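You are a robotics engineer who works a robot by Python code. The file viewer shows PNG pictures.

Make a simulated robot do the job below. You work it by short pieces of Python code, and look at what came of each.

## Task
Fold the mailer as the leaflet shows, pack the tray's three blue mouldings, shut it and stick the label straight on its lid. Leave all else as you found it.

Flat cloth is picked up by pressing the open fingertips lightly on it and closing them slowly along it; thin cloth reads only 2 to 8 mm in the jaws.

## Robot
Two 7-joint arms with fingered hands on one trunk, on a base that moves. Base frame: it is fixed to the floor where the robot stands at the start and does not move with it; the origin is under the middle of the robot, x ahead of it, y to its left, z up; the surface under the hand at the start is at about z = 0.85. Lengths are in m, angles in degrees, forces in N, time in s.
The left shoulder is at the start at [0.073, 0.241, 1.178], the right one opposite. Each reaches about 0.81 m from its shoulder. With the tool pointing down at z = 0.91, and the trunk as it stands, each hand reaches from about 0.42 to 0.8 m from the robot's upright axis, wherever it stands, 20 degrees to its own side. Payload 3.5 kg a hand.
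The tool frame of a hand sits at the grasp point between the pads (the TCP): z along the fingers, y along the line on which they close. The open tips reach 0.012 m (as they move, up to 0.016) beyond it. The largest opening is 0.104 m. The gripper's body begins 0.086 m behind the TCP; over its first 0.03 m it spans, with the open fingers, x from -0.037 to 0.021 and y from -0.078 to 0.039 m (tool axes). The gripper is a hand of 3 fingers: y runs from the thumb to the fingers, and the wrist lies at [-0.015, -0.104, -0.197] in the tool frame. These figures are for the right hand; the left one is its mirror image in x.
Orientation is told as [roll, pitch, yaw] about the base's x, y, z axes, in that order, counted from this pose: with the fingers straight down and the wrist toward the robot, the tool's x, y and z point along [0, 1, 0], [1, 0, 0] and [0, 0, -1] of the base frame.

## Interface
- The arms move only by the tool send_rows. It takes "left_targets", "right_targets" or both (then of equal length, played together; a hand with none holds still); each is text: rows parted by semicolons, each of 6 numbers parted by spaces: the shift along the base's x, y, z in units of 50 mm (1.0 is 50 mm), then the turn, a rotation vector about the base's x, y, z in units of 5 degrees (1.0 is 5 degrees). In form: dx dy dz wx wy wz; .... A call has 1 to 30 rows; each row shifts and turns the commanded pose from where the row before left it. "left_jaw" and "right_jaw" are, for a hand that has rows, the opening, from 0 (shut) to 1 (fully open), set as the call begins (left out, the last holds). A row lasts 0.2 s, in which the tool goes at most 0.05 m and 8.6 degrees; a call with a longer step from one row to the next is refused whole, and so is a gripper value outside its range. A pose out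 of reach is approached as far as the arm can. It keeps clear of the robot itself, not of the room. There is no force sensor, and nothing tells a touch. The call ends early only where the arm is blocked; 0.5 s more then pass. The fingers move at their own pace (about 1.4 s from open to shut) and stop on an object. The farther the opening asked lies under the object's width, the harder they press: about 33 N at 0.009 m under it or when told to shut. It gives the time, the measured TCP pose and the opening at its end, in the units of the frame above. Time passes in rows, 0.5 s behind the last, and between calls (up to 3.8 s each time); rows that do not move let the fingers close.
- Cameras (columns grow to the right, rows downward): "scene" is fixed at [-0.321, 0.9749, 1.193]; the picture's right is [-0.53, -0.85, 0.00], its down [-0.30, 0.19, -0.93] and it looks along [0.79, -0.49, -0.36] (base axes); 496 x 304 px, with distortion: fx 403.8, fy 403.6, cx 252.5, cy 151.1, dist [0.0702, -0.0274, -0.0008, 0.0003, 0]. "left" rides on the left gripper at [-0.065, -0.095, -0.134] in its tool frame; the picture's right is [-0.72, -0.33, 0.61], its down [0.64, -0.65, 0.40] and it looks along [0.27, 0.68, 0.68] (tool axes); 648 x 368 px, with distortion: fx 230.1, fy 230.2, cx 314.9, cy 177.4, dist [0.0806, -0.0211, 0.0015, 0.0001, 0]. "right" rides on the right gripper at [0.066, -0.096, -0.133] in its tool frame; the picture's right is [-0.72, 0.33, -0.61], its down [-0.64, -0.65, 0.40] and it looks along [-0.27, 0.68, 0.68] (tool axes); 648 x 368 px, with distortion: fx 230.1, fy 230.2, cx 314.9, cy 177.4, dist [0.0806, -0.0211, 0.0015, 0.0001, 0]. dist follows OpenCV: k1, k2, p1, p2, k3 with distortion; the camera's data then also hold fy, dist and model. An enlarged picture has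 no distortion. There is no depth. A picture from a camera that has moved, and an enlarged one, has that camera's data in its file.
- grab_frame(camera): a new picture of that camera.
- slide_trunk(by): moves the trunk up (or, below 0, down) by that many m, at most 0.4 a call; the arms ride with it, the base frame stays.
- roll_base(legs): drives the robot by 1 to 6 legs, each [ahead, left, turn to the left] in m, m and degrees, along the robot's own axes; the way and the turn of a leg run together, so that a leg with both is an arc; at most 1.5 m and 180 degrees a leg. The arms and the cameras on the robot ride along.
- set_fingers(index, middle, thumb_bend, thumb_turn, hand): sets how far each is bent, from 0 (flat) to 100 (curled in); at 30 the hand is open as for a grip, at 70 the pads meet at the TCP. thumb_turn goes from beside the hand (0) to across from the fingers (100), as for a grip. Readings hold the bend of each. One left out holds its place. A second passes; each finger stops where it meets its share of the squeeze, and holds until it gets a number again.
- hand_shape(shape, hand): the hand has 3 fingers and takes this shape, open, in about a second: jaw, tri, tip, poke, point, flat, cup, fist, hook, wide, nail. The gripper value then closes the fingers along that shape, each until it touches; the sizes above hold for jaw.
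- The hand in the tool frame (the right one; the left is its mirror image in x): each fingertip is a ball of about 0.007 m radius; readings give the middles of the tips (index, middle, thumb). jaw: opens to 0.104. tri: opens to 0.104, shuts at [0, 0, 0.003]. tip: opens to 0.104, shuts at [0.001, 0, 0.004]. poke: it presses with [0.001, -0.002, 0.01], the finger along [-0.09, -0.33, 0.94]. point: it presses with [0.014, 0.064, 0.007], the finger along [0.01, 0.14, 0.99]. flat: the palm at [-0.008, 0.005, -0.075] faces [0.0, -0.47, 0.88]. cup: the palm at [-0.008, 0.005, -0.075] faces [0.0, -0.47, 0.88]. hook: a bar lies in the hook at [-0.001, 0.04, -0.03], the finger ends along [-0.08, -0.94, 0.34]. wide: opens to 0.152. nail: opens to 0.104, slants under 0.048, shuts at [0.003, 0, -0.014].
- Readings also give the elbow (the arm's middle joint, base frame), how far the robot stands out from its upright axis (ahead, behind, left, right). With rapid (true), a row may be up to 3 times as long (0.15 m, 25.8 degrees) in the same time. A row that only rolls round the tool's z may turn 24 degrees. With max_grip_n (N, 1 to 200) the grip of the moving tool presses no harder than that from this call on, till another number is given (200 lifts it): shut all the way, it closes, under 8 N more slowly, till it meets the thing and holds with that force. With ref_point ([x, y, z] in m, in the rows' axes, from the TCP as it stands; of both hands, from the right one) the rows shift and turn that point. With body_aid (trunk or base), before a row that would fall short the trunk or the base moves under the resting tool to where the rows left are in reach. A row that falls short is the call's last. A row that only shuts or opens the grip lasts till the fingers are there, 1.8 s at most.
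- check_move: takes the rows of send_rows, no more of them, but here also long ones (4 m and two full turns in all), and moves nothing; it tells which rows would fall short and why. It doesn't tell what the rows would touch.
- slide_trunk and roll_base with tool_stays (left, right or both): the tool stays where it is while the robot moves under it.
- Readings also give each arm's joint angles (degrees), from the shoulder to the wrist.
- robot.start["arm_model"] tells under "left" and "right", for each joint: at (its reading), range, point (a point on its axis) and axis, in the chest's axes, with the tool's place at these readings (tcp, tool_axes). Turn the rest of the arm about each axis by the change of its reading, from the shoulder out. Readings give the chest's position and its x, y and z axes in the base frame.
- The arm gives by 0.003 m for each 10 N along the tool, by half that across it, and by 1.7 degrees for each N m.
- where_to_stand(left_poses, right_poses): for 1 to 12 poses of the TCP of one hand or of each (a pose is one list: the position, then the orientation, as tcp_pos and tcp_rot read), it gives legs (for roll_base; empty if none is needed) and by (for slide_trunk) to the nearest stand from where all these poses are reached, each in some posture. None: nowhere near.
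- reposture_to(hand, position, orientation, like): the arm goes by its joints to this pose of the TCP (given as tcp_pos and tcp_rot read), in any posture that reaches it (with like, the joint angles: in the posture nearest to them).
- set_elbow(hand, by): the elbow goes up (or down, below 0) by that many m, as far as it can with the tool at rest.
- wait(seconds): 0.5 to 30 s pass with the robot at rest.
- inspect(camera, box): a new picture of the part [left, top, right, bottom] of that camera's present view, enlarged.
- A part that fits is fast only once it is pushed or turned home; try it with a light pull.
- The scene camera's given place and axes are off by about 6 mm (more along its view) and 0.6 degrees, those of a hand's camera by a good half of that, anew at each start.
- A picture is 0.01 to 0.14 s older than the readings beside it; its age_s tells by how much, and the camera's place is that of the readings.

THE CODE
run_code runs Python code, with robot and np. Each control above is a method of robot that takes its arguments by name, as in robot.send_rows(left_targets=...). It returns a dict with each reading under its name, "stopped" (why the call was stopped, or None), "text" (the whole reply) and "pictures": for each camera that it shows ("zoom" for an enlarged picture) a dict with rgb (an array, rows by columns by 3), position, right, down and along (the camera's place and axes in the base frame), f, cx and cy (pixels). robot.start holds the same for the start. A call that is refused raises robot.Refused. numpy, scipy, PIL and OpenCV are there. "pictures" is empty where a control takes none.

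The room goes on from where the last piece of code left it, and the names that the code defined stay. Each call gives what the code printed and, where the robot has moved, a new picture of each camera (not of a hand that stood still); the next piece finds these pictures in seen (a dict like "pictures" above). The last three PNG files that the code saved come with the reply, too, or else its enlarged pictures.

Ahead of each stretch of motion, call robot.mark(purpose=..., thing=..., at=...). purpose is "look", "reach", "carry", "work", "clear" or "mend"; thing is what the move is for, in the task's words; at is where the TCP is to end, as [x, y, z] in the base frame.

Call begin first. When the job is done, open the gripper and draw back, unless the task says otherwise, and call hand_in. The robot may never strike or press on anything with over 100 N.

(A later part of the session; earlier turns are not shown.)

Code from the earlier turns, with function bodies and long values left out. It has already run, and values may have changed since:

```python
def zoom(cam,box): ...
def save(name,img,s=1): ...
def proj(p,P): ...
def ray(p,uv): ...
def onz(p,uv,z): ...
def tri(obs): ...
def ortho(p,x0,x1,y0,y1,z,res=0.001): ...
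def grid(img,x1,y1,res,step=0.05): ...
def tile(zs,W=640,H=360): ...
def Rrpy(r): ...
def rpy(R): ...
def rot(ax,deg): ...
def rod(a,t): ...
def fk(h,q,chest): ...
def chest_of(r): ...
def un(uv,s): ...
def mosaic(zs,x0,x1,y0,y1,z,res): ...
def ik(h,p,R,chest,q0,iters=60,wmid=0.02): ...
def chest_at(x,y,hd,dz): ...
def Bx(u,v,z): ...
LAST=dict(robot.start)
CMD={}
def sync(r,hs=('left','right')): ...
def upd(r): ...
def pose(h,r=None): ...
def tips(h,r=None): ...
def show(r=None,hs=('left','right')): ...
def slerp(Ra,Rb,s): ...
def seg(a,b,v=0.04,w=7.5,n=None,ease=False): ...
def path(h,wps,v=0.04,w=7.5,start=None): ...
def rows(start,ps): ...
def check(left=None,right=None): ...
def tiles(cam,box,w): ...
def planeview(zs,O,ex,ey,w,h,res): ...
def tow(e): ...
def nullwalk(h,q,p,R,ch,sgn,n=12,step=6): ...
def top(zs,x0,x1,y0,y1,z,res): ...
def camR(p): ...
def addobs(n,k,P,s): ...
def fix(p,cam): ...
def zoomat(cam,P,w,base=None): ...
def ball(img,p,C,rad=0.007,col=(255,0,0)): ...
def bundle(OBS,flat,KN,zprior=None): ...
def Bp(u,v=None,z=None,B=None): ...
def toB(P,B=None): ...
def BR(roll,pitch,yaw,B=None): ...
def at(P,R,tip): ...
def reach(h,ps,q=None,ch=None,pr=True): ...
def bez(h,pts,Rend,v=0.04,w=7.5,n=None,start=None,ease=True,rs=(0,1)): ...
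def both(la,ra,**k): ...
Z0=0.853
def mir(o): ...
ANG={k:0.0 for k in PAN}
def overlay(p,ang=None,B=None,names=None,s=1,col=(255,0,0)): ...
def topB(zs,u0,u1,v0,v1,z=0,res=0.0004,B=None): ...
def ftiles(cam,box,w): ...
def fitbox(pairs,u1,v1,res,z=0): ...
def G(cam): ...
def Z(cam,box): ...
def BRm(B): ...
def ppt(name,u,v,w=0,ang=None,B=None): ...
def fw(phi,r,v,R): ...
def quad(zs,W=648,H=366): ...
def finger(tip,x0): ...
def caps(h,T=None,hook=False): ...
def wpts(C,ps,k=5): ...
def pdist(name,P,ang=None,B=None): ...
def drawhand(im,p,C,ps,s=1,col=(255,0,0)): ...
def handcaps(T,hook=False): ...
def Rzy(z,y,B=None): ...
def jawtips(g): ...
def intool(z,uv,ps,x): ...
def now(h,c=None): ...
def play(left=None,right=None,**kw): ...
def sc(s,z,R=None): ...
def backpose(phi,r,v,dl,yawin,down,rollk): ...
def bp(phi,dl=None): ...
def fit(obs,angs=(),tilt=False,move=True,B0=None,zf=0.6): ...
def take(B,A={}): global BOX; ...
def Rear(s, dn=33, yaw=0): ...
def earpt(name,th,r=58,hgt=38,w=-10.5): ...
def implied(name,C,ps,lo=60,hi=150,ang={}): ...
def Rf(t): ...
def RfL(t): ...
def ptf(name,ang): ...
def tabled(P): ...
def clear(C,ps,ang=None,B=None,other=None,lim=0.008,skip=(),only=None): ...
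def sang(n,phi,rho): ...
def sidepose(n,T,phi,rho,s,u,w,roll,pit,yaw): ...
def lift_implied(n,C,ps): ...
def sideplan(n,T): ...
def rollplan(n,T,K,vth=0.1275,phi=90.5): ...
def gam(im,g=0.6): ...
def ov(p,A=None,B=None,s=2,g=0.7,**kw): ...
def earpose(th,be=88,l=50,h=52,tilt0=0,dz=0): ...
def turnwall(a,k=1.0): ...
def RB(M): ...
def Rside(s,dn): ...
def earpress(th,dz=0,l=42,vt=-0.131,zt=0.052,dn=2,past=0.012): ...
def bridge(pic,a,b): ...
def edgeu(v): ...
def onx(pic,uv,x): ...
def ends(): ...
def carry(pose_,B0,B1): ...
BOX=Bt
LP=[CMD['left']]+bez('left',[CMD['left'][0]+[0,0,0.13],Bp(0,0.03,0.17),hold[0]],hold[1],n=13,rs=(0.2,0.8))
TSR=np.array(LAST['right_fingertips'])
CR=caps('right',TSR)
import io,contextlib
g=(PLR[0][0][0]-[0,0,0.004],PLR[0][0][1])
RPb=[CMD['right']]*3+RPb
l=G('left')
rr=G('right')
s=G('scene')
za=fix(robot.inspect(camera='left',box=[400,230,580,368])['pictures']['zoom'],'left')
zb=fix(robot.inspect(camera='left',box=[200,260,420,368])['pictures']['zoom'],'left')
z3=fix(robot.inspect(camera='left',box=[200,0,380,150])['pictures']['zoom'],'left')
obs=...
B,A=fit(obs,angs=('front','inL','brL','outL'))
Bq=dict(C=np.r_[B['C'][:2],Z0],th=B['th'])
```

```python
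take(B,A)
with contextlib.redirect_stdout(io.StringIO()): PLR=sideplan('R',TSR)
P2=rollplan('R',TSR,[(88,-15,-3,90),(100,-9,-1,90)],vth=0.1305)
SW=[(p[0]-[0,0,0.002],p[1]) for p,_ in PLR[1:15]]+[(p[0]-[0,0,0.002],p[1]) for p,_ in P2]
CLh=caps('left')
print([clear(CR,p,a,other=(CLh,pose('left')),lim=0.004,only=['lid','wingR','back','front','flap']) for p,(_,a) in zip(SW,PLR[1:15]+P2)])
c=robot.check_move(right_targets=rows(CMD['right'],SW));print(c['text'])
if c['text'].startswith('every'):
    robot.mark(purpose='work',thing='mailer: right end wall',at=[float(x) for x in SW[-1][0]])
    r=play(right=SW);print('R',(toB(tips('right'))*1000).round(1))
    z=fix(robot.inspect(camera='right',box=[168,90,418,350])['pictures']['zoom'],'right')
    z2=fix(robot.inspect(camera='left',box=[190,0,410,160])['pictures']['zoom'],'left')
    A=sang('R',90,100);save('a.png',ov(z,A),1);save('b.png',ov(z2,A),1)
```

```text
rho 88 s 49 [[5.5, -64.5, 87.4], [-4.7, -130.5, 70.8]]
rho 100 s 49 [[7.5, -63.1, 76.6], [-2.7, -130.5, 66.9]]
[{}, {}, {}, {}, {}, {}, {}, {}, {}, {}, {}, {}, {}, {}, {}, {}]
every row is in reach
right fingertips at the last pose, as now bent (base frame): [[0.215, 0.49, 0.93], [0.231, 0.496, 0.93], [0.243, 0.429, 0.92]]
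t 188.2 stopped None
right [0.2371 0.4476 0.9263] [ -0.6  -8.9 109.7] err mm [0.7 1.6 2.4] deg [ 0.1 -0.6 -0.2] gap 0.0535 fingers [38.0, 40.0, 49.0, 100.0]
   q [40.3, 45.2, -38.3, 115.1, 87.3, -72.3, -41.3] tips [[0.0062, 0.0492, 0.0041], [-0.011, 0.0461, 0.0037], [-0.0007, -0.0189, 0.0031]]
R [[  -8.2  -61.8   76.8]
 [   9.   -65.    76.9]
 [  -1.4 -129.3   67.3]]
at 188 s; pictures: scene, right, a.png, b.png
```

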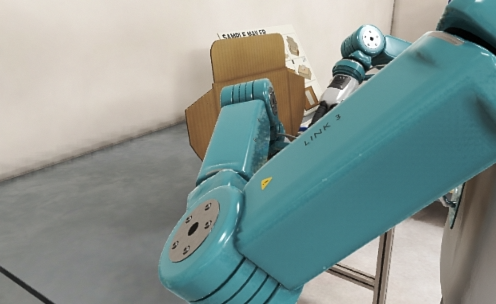

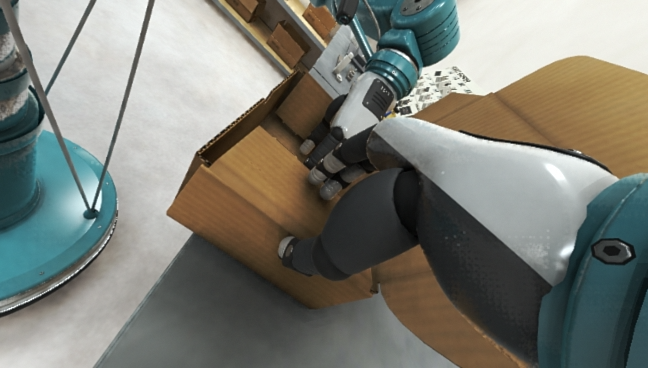

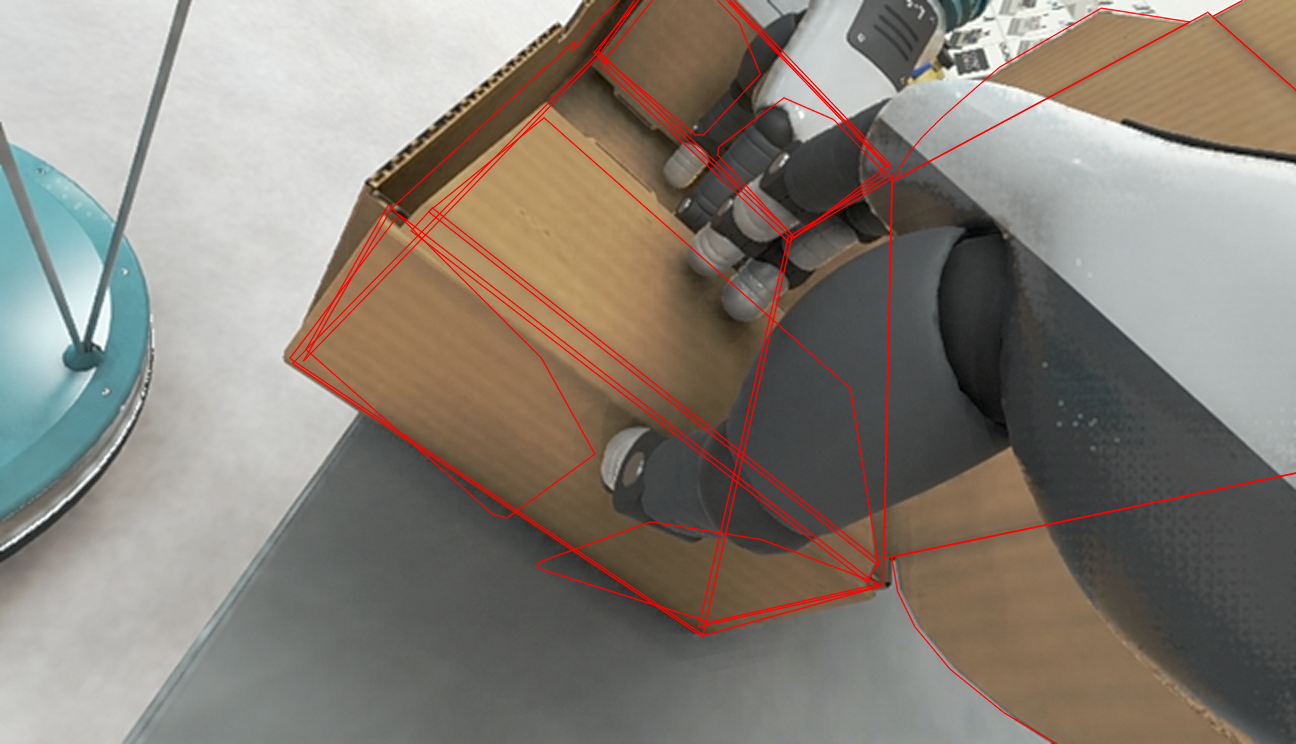

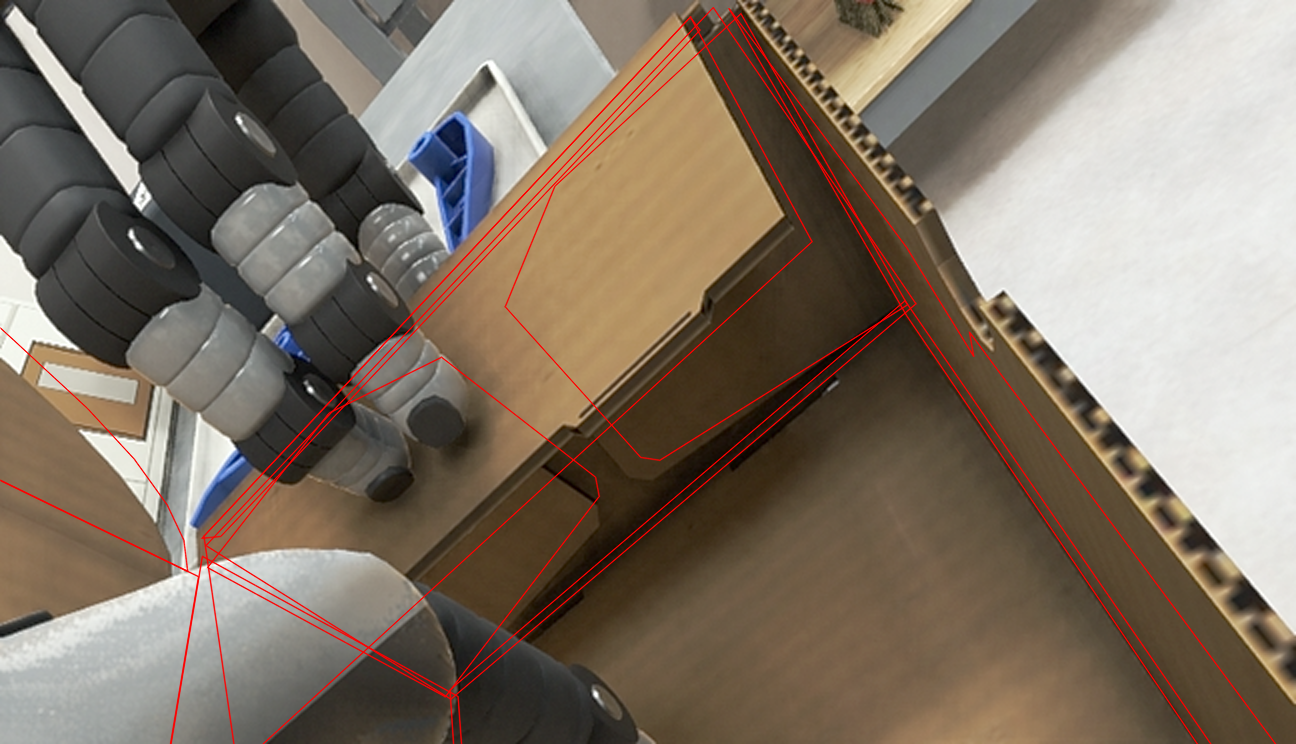

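```python
import inspect as _ins
print(ANG); print(BOX)
print(CMD)
print(LAST['text'])
a=G('scene'); b=G('left'); c=G('right')
save('a.png',gam(a['rgb'],0.7),2); save('b.png',gam(b['rgb'],0.7),2); save('c.png',gam(c['rgb'],0.7),2)
```

```text
{'base': 0.0, 'front': 85.96896087603028, 'back': 86, 'lid': -3, 'flap': 0.0, 'feL': 90, 'beL': 90, 'outL': 89.21718510094527, 'brL': 64.20435151651273, 'inL': 103.07099104547896, 'wingL': 0.0, 'feR': 80, 'beR': 75, 'outR': 0.0, 'brR': 0.0, 'inR': 0.0, 'wingR': 0}
{'C': array([0.2015, 0.5528, 0.853 ]), 'th': 19.80161599250098}
{'left': (array([0.1886, 0.5854, 0.862 ]), array([[ 0.8704,  0.4923,  0.0086],
       [ 0.4923, -0.8703, -0.0152],
       [-0.    ,  0.0175, -0.9998]])), 'right': (array([0.2364, 0.446 , 0.9239]), array([[-0.9409, -0.3346, -0.053 ],
       [-0.3388,  0.9293,  0.1472],
       [ 0.    ,  0.1564, -0.9877]]))}
t: 188.2
left_tcp_pos: [0.1887, 0.5872, 0.8645]
left_tcp_rot: [0.1, -0.5, -60.7]
left_finger_gap: 0.05
left_shape: jaw
left_bend: [51.0, 51.0, 50.0, 100.0]
left_fingertips: [[-0.0058, 0.0324, 0.0036], [0.0112, 0.0321, 0.0041], [0.0002, -0.0337, 0.002]]
left_joint angles: [45.5, 26.8, -55.2, 107.7, 61.7, -71.0, -22.1]
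left_elbow: [-0.0742, 0.8416, 1.0001]
right_tcp_pos: [0.2371, 0.4476, 0.9263]
right_tcp_rot: [-0.6, -8.9, 109.7]
right_finger_gap: 0.0535
right_shape: fingers
right_bend: [38.0, 40.0, 49.0, 100.0]
right_fingertips: [[0.0062, 0.0492, 0.0041], [-0.011, 0.0461, 0.0037], [-0.0007, -0.0189, 0.0031]]
right_joint angles: [40.3, 45.2, -38.3, 115.1, 87.3, -72.3, -41.3]
right_elbow: [0.1782, 0.0845, 1.0352]
right joints allow a turn about the tool's z of: [110.0, -170.0]
trunk travel left (down, up): [-0.307, 0.447]
robot x, y, heading: [-0.179, 0.4182, 21.3]
stands out: [0.458, 0.24, 0.427, 0.519]
chest position: [-0.1398, 0.4357, 1.2134]
chest axes: [[0.9241, 0.3625, -0.1206], [-0.3652, 0.9309, -0.0002], [0.1122, 0.0442, 0.9927]]
at 188 s; pictures: a.png, b.png, c.png
```

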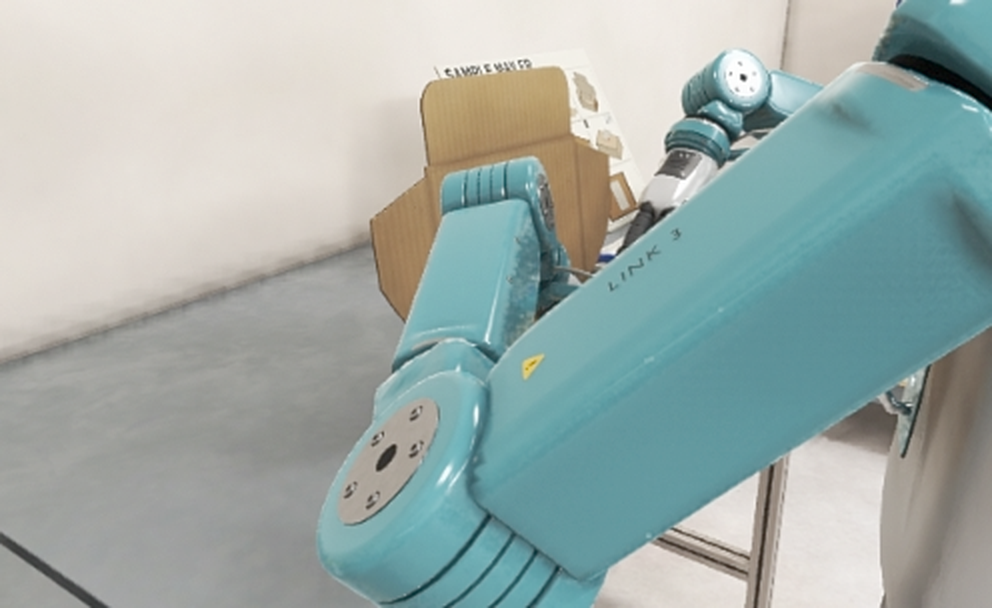

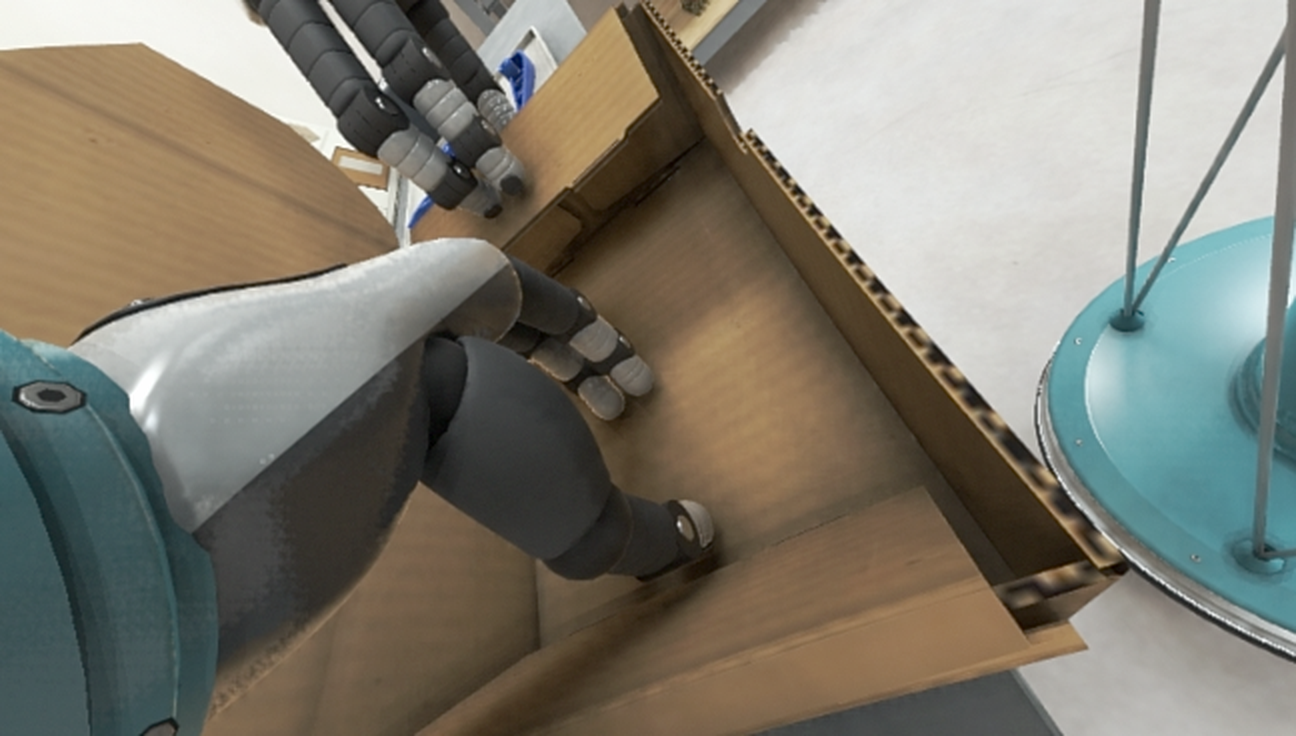

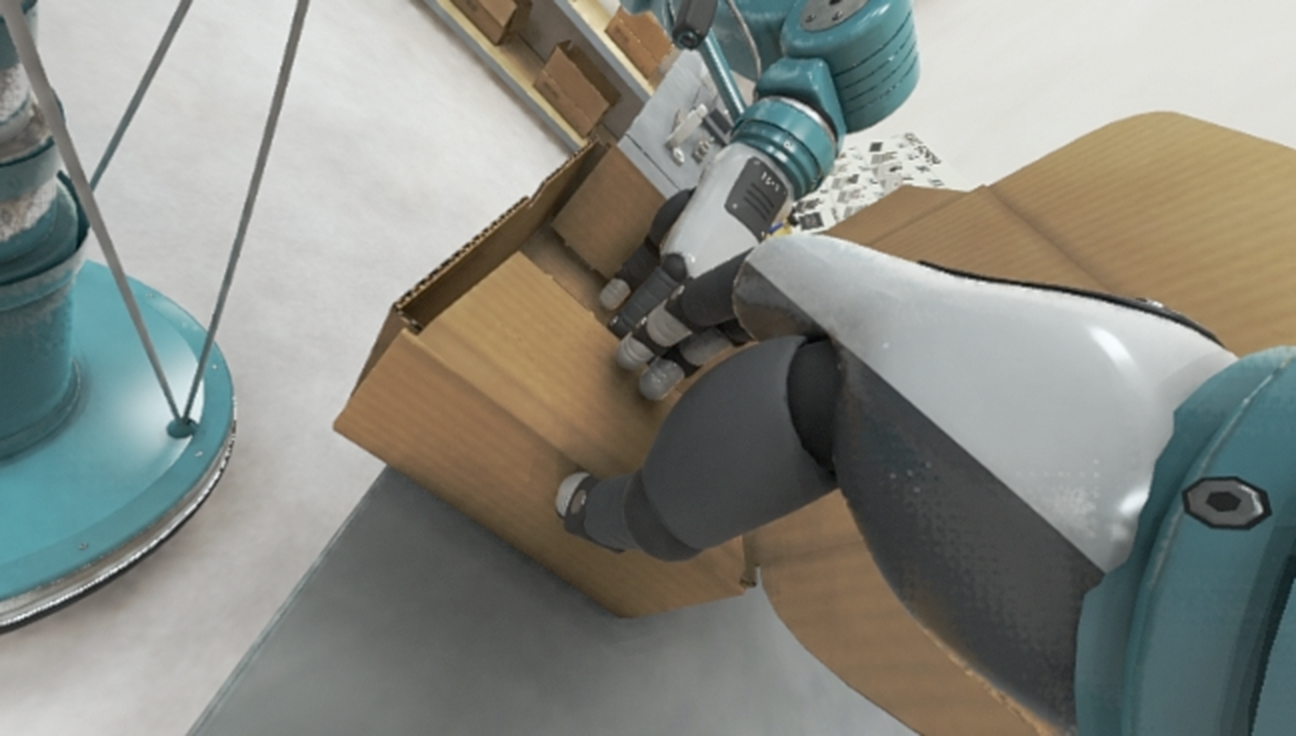

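```python
ANG['feR']=90; ANG['beR']=90
sang('R',90,100)
print(ANG)
print(TSR)
import dis, types
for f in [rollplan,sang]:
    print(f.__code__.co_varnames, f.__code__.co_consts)
P=rollplan('R',TSR,[(100,-9,0,90),(111,-2,0,90),(121,5,0,90),(130,12,0,90)],vth=0.129)
print(type(P), len(P))
for p in P: print(p)
print(ANG)
sang('R',90,100)
z=fix(robot.inspect(camera='left',box=[190,0,410,160])['pictures']['zoom'],'left')
z2=fix(robot.inspect(camera='right',box=[168,90,418,350])['pictures']['zoom'],'right')
r1=ov(z); print(type(r1))
```

```text
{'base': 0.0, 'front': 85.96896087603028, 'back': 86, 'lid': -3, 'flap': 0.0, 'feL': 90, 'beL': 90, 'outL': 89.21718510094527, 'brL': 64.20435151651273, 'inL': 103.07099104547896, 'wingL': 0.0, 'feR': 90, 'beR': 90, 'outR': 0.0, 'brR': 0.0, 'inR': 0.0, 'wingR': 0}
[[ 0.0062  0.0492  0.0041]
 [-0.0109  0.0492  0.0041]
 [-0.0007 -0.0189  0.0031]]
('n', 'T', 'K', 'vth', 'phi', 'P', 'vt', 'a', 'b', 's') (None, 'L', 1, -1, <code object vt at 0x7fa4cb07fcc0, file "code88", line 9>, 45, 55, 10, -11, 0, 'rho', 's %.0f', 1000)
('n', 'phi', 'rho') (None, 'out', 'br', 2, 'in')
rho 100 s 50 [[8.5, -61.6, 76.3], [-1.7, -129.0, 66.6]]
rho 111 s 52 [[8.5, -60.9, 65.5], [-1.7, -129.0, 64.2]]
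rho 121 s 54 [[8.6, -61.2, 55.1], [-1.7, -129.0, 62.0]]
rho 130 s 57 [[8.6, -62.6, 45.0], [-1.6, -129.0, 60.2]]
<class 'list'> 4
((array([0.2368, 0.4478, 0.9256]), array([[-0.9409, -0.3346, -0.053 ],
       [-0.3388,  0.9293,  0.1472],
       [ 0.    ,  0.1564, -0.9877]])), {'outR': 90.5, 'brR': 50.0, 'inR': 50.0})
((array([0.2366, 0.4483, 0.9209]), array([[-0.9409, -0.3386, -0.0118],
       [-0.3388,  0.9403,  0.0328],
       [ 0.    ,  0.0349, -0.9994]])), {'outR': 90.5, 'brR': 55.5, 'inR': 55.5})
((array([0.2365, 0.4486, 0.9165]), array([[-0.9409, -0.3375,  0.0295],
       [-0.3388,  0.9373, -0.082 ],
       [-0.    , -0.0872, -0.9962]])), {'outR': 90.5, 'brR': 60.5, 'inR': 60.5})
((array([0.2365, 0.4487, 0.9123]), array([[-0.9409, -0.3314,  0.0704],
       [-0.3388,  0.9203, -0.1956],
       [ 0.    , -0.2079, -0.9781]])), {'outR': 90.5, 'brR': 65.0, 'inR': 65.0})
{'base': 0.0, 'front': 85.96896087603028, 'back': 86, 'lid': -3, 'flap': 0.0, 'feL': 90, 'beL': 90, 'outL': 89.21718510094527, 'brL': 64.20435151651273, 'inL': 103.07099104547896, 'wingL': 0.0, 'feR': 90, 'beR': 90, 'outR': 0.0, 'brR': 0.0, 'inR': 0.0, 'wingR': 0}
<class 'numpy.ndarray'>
at 188 s; pictures: 660_zoom.png, 661_zoom.png
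```

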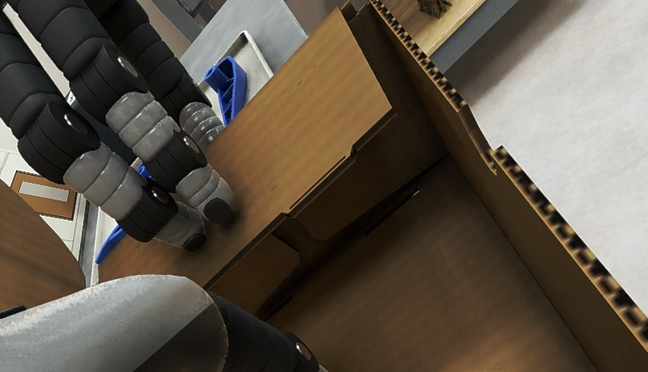

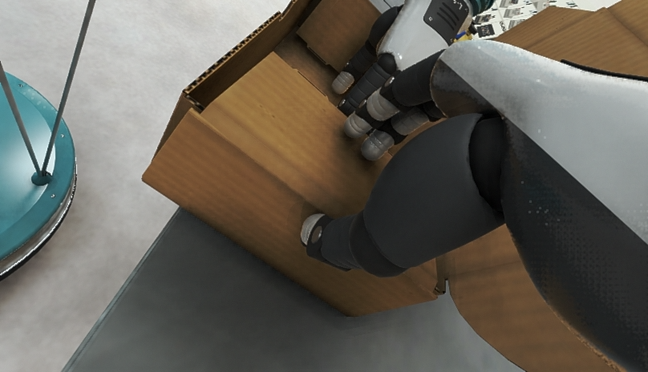

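```python
ANG.update(sang('R',90,100))
save('a.png',ov(z),1); save('b.png',ov(z2),1)
Pl=[(p[0][0]-np.array([0,0,0.002]),p[0][1]) for p in P[1:]]
for p,q in zip(Pl,P[1:]):
    A=dict(ANG); A.update(q[1])
    print(clear(caps('right',TSR),p,A,BOX,other=(caps('left',jawtips(0.05)*np.array([-1,1,1])),pose('left')),lim=0.006))
print(robot.check_move(right_targets=rows(CMD['right'],Pl))['text'])
```

```text
{'thumb3-outR': 1.8, 'thumb3-brR': 4.5, 'index3-inR': -1.2, 'middle3-inR': -1.2}
{'thumb2-outR': 4.3, 'thumb3-outR': 1.7, 'thumb2-brR': 4.1, 'thumb3-brR': 3.5, 'index3-inR': -1.0, 'middle3-inR': -1.0}
{'thumb2-outR': 1.1, 'thumb3-outR': 1.2, 'thumb2-brR': 0.9, 'thumb3-brR': 1.8, 'index3-inR': -0.8, 'middle3-inR': -0.8, 'thumb2-inR': 5.7}
every row is in reach
right fingertips at the last pose, as now bent (base frame): [[0.215, 0.491, 0.898], [0.233, 0.493, 0.899], [0.244, 0.431, 0.914]]
at 188 s; pictures: scene, a.png, b.png
```

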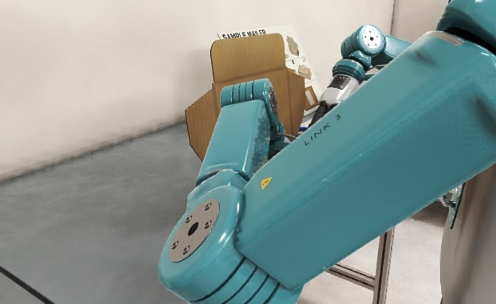

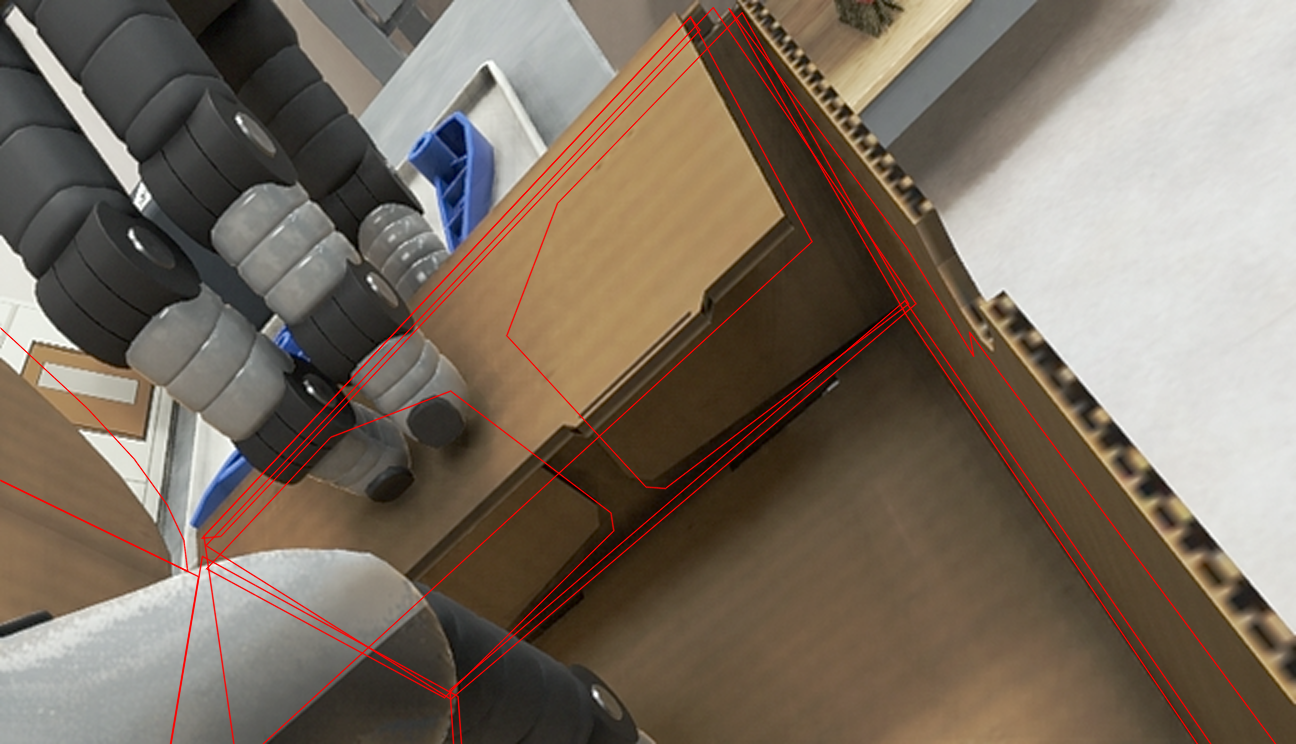

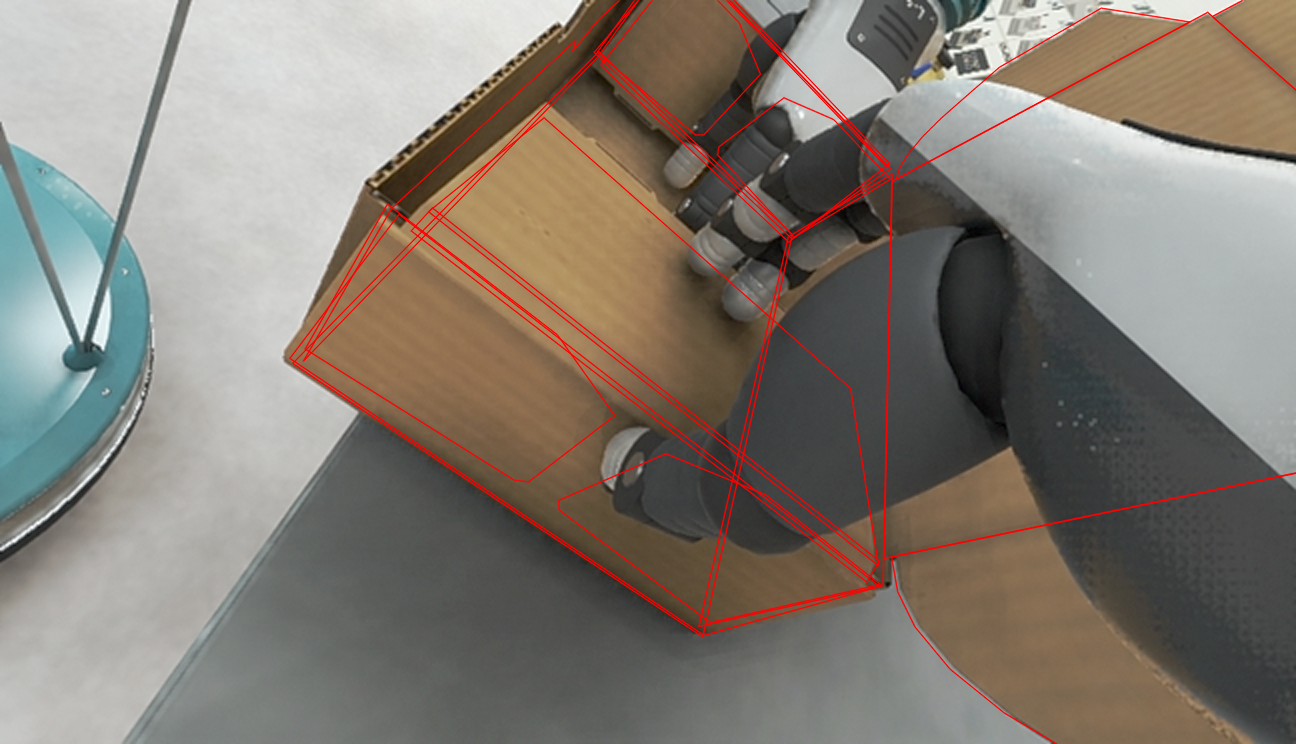

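```python
robot.mark(purpose='work',thing='mailer: right inner panel',at=list(np.round(Pl[-1][0],3)))
r=play(right=Pl); show(r,('left','right'))
ANG.update(sang('R',90,130))
z=fix(robot.inspect(camera='left',box=[190,0,410,160])['pictures']['zoom'],'left')
z2=fix(robot.inspect(camera='right',box=[168,90,418,350])['pictures']['zoom'],'right')
save('a.png',ov(z),1); save('b.png',ov(z2),1)
print([np.round(toB(t,BOX)*1000,1) for t in tips('right')])
```

```text
t 189.6 stopped None
right [0.2365 0.4488 0.9129] [ -0.4  12.2 109.8] err mm [0.  0.1 2.6] deg [-0.1 -0.4  0.1] gap 0.0509 fingers [38.0, 38.0, 62.0, 100.0]
   q [52.4, 37.1, -51.1, 115.0, 71.9, -87.8, -26.4] tips [[0.0074, 0.0474, 0.0044], [-0.0106, 0.0495, 0.0046], [-0.0001, -0.0183, 0.0017]]
t 189.6 stopped None
left [0.1889 0.5874 0.8649] [  0.1   0.  -60.8] err mm [0.3 2.  2.9] deg [ 0.9  0.4 -0.3] gap 0.0495 jaw [51.0, 51.0, 52.0, 100.0]
   q [45.8, 26.7, -55.3, 107.7, 61.6, -71.5, -21.9] tips [[-0.0058, 0.0324, 0.0036], [0.0112, 0.0321, 0.0041], [-0.0009, -0.0328, 0.003]]
right [0.2365 0.4488 0.9129] [ -0.4  12.2 109.8] err mm [0.  0.1 2.6] deg [-0.1 -0.4  0.1] gap 0.0509 fingers [38.0, 38.0, 62.0, 100.0]
   q [52.4, 37.1, -51.1, 115.0, 71.9, -87.8, -26.4] tips [[0.0074, 0.0474, 0.0044], [-0.0106, 0.0495, 0.0046], [-0.0001, -0.0183, 0.0017]]
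[array([ -9.6, -64.4,  45.5]), array([  8.4, -62.3,  45. ]), array([  -2.2, -128. ,   62.1])]
at 190 s; pictures: scene, right, a.png, b.png
```

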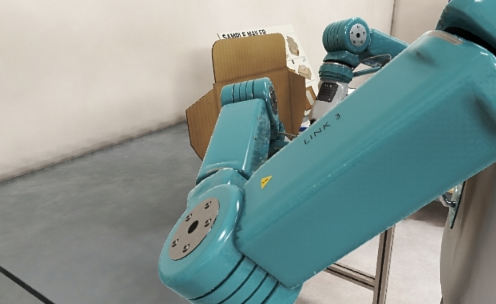

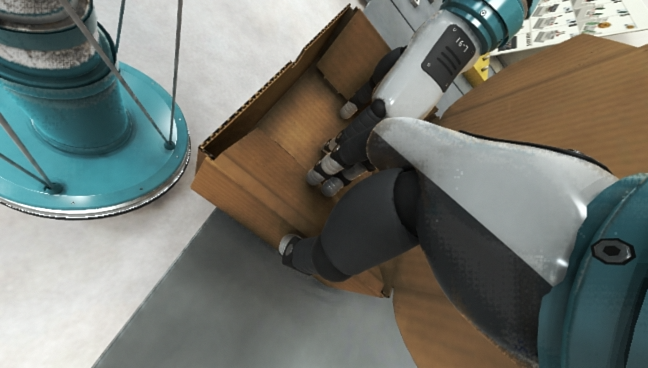

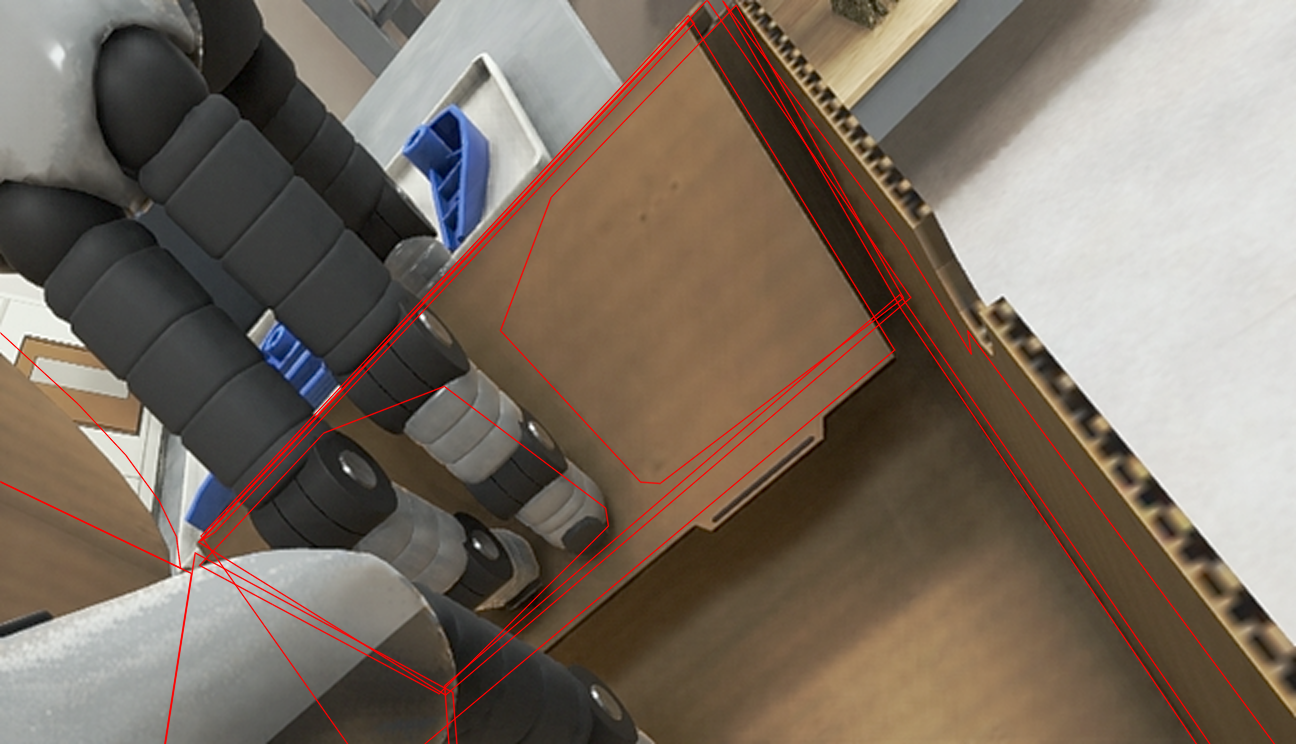

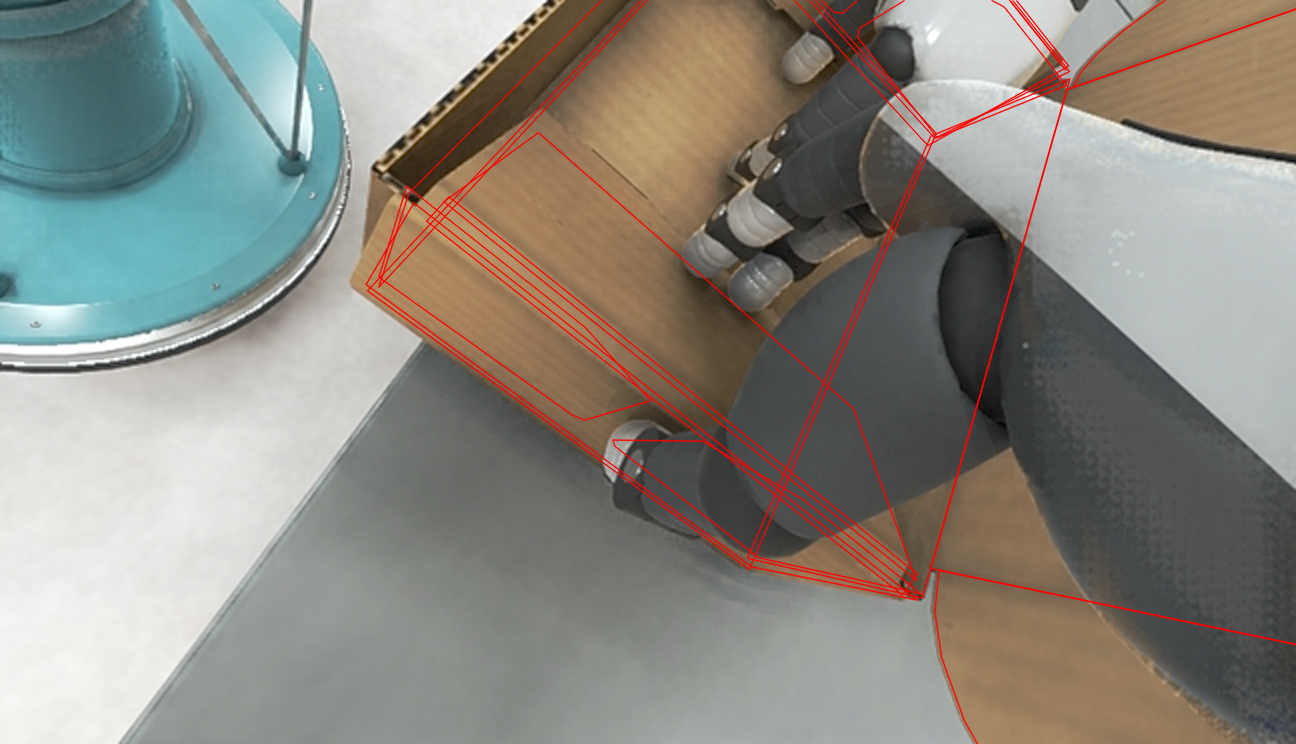

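```python
robot.mark(purpose='work',thing='mailer: right inner panel',at=list(np.round(CMD['right'][0],3)))
r=robot.set_fingers(index=57,middle=57,hand='right'); upd(r); show(r,('right',))
print([np.round(toB(t,BOX)*1000,1) for t in tips('right')])
z=fix(robot.inspect(camera='left',box=[190,0,410,160])['pictures']['zoom'],'left')
z2=fix(robot.inspect(camera='right',box=[168,90,418,350])['pictures']['zoom'],'right')
ANG.update(sang('R',90,150))
save('a.png',ov(z),1); save('b.png',ov(z2),1)
```

```text
t 190.5 stopped None
right [0.2351 0.4508 0.9132] [ -0.4  12.1 109.8] err mm [-1.4  2.1  2.9] deg [ 0.  -0.4  0.1] gap 0.0246 fingers [60.0, 53.0, 60.0, 100.0]
   q [52.4, 37.1, -51.1, 115.2, 71.9, -87.8, -26.2] tips [[0.0061, 0.0192, 0.0037], [-0.011, 0.0303, 0.004], [-0.0005, -0.0191, 0.0019]]
[array([ -9. , -89.4,  52.5]), array([  8.1, -78.6,  50. ]), array([  -2.4, -126.5,   62.3])]
at 191 s; pictures: scene, right, a.png, b.png
```

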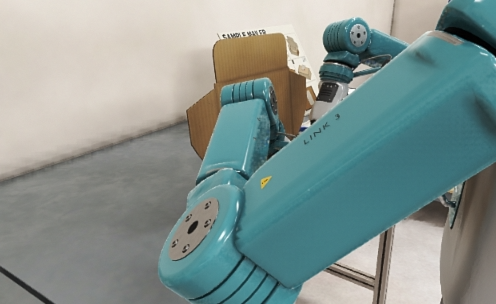

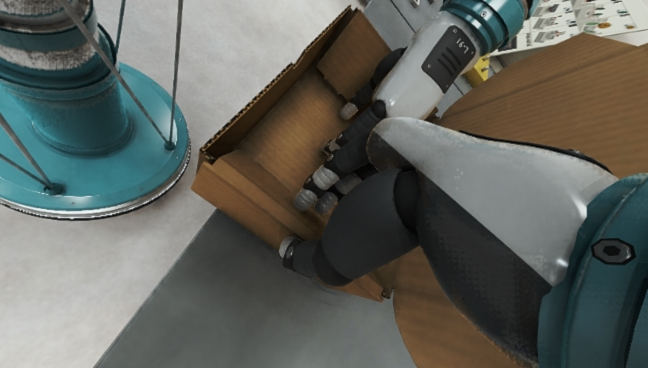

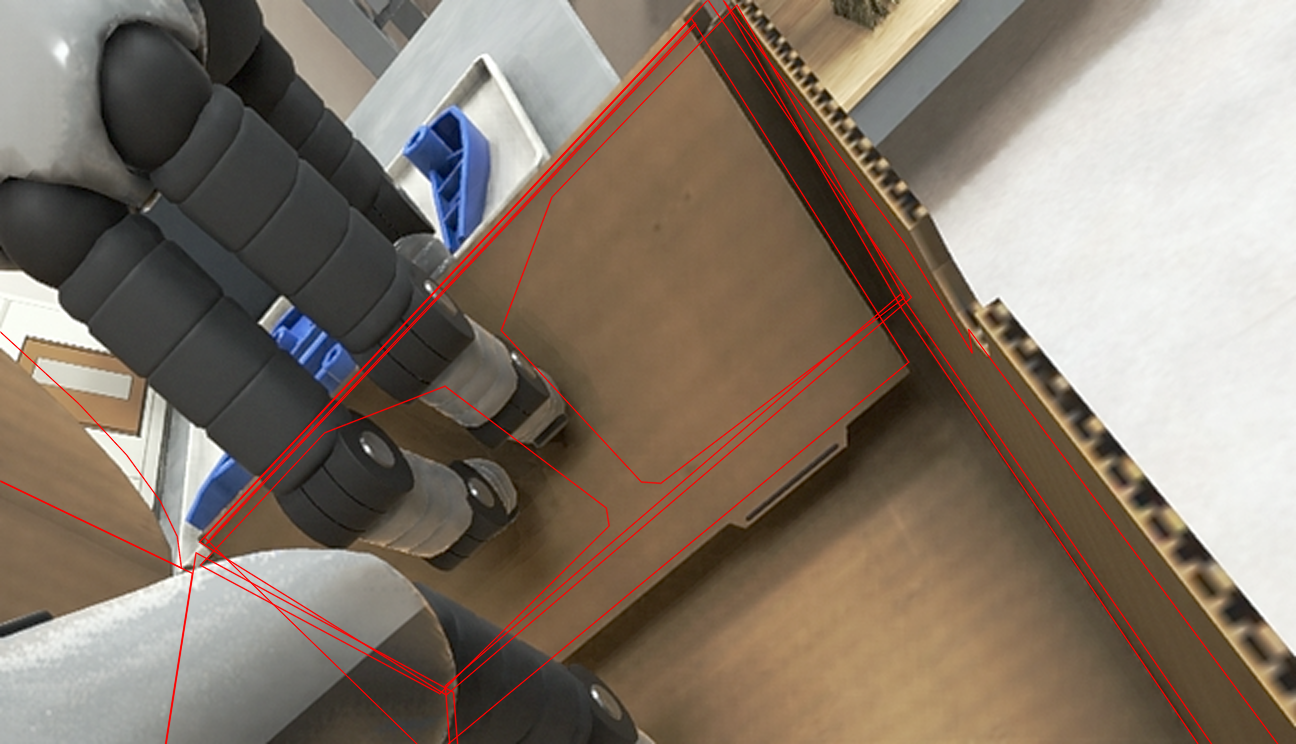

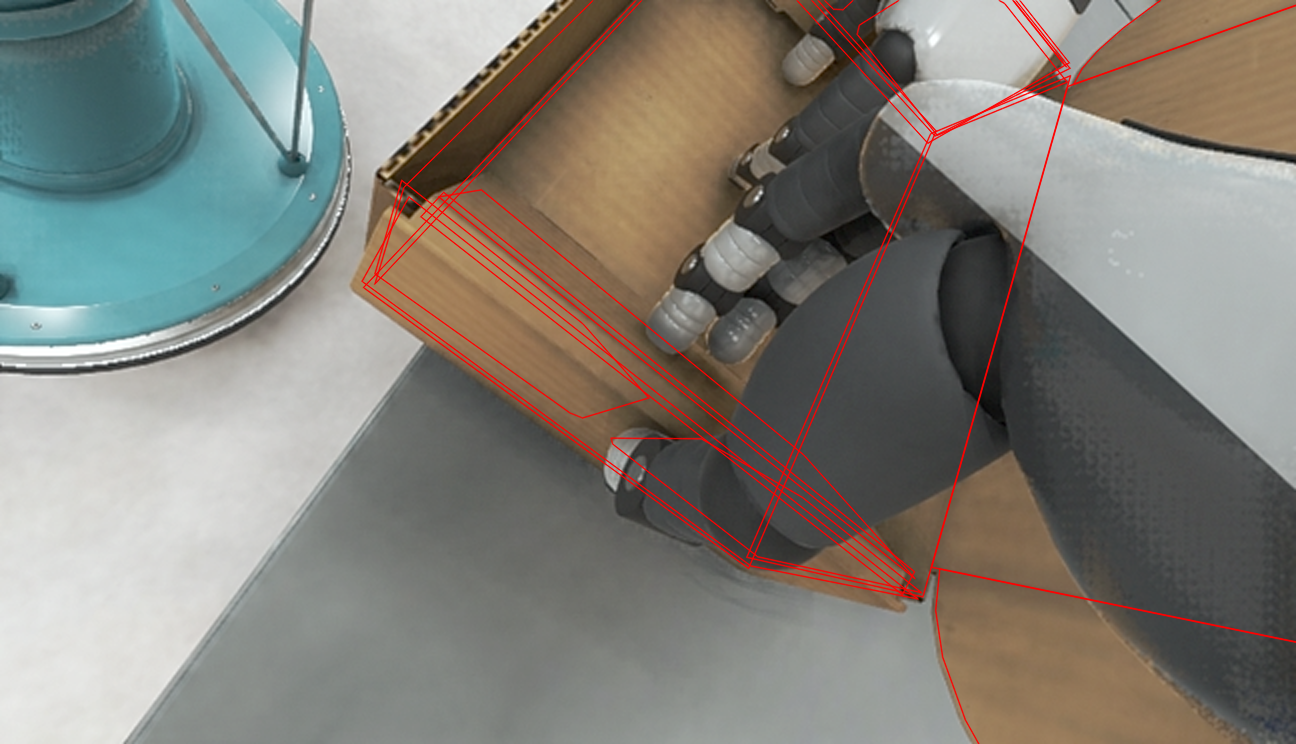

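```python
T2=np.array([[0.006,0.024,0.004],[-0.011,0.024,0.004],[-0.0005,-0.019,0.002]])
Rf=BR(0,0,90)
pe=at(Bp(-0.002,-0.128,0.032),Rf,T2[2])
print(pe)
if not isinstance(pe,tuple): pe=(pe,Rf)
Pl=seg(CMD['right'],pe,n=3)
for p,rh in zip(Pl,(152,155,157)):
    A=dict(ANG); A.update(sang('R',90,rh))
    print(clear(caps('right',T2),p,A,BOX,other=(caps('left',jawtips(0.05)*np.array([-1,1,1])),pose('left')),lim=0.004))
print(robot.check_move(right_targets=rows(CMD['right'],Pl))['text'])
```

```text
(array([0.236 , 0.4494, 0.887 ]), array([[-0.9409, -0.3388,  0.    ],
       [-0.3388,  0.9409,  0.    ],
       [ 0.    ,  0.    , -1.    ]]))
{'thumb2-outR': -1.6, 'thumb3-outR': 0.9, 'thumb2-brR': -0.4, 'thumb3-brR': 2.3, 'index3-inR': -0.7, 'middle3-inR': -0.7}
{'thumb2-outR': -0.3, 'thumb3-outR': 0.6, 'thumb2-brR': 1.6, 'index3-inR': -0.5, 'middle3-inR': -0.5}
{'thumb2-outR': 0.8, 'thumb3-outR': 0.2, 'index3-inR': -0.7, 'middle3-inR': -0.7}
every row is in reach
right fingertips at the last pose, as now bent (base frame): [[0.224, 0.464, 0.886], [0.238, 0.48, 0.885], [0.244, 0.432, 0.887]]
at 191 s; pictures: scene
```

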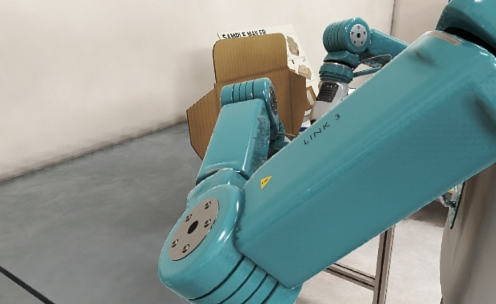

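```python
pe=at(Bp(-0.002,-0.130,0.031),Rf,T2[2])
Pl=seg(CMD['right'],pe,n=3)
robot.mark(purpose='work',thing='mailer: right inner panel',at=list(np.round(pe[0],3)))
r=play(right=Pl); show(r,('right',))
print([np.round(toB(t,BOX)*1000,1) for t in tips('right')])
z=fix(robot.inspect(camera='left',box=[190,0,410,160])['pictures']['zoom'],'left')
z2=fix(robot.inspect(camera='right',box=[130,60,400,330])['pictures']['zoom'],'right')
ANG.update(sang('R',90,157))
save('a.png',ov(z),1); save('b.png',ov(z2),1)
```

```text
t 192.6 stopped None
right [0.2377 0.4476 0.8877] [ -0.3   0.5 109.8] err mm [1.  0.1 1.7] deg [-0.4 -0.5 -0. ] gap 0.029 fingers [55.0, 55.0, 59.0, 100.0]
   q [43.1, 42.0, -45.9, 113.1, 77.4, -75.2, -37.4] tips [[0.0055, 0.027, 0.0043], [-0.0101, 0.0269, 0.0032], [-0.0005, -0.0171, 0.0011]]
t 192.6 stopped None
right [0.2377 0.4476 0.8877] [ -0.3   0.5 109.8] err mm [1.  0.1 1.7] deg [-0.4 -0.5 -0. ] gap 0.029 fingers [55.0, 55.0, 59.0, 100.0]
   q [43.1, 42.0, -45.9, 113.1, 77.4, -75.2, -37.4] tips [[0.0055, 0.027, 0.0043], [-0.0101, 0.0269, 0.0032], [-0.0005, -0.0171, 0.0011]]
[array([ -7. , -84.3,  30.1]), array([  8.6, -84.4,  31.3]), array([  -1. , -128.4,   33.8])]
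at 193 s; pictures: scene, right, a.png, b.png
```

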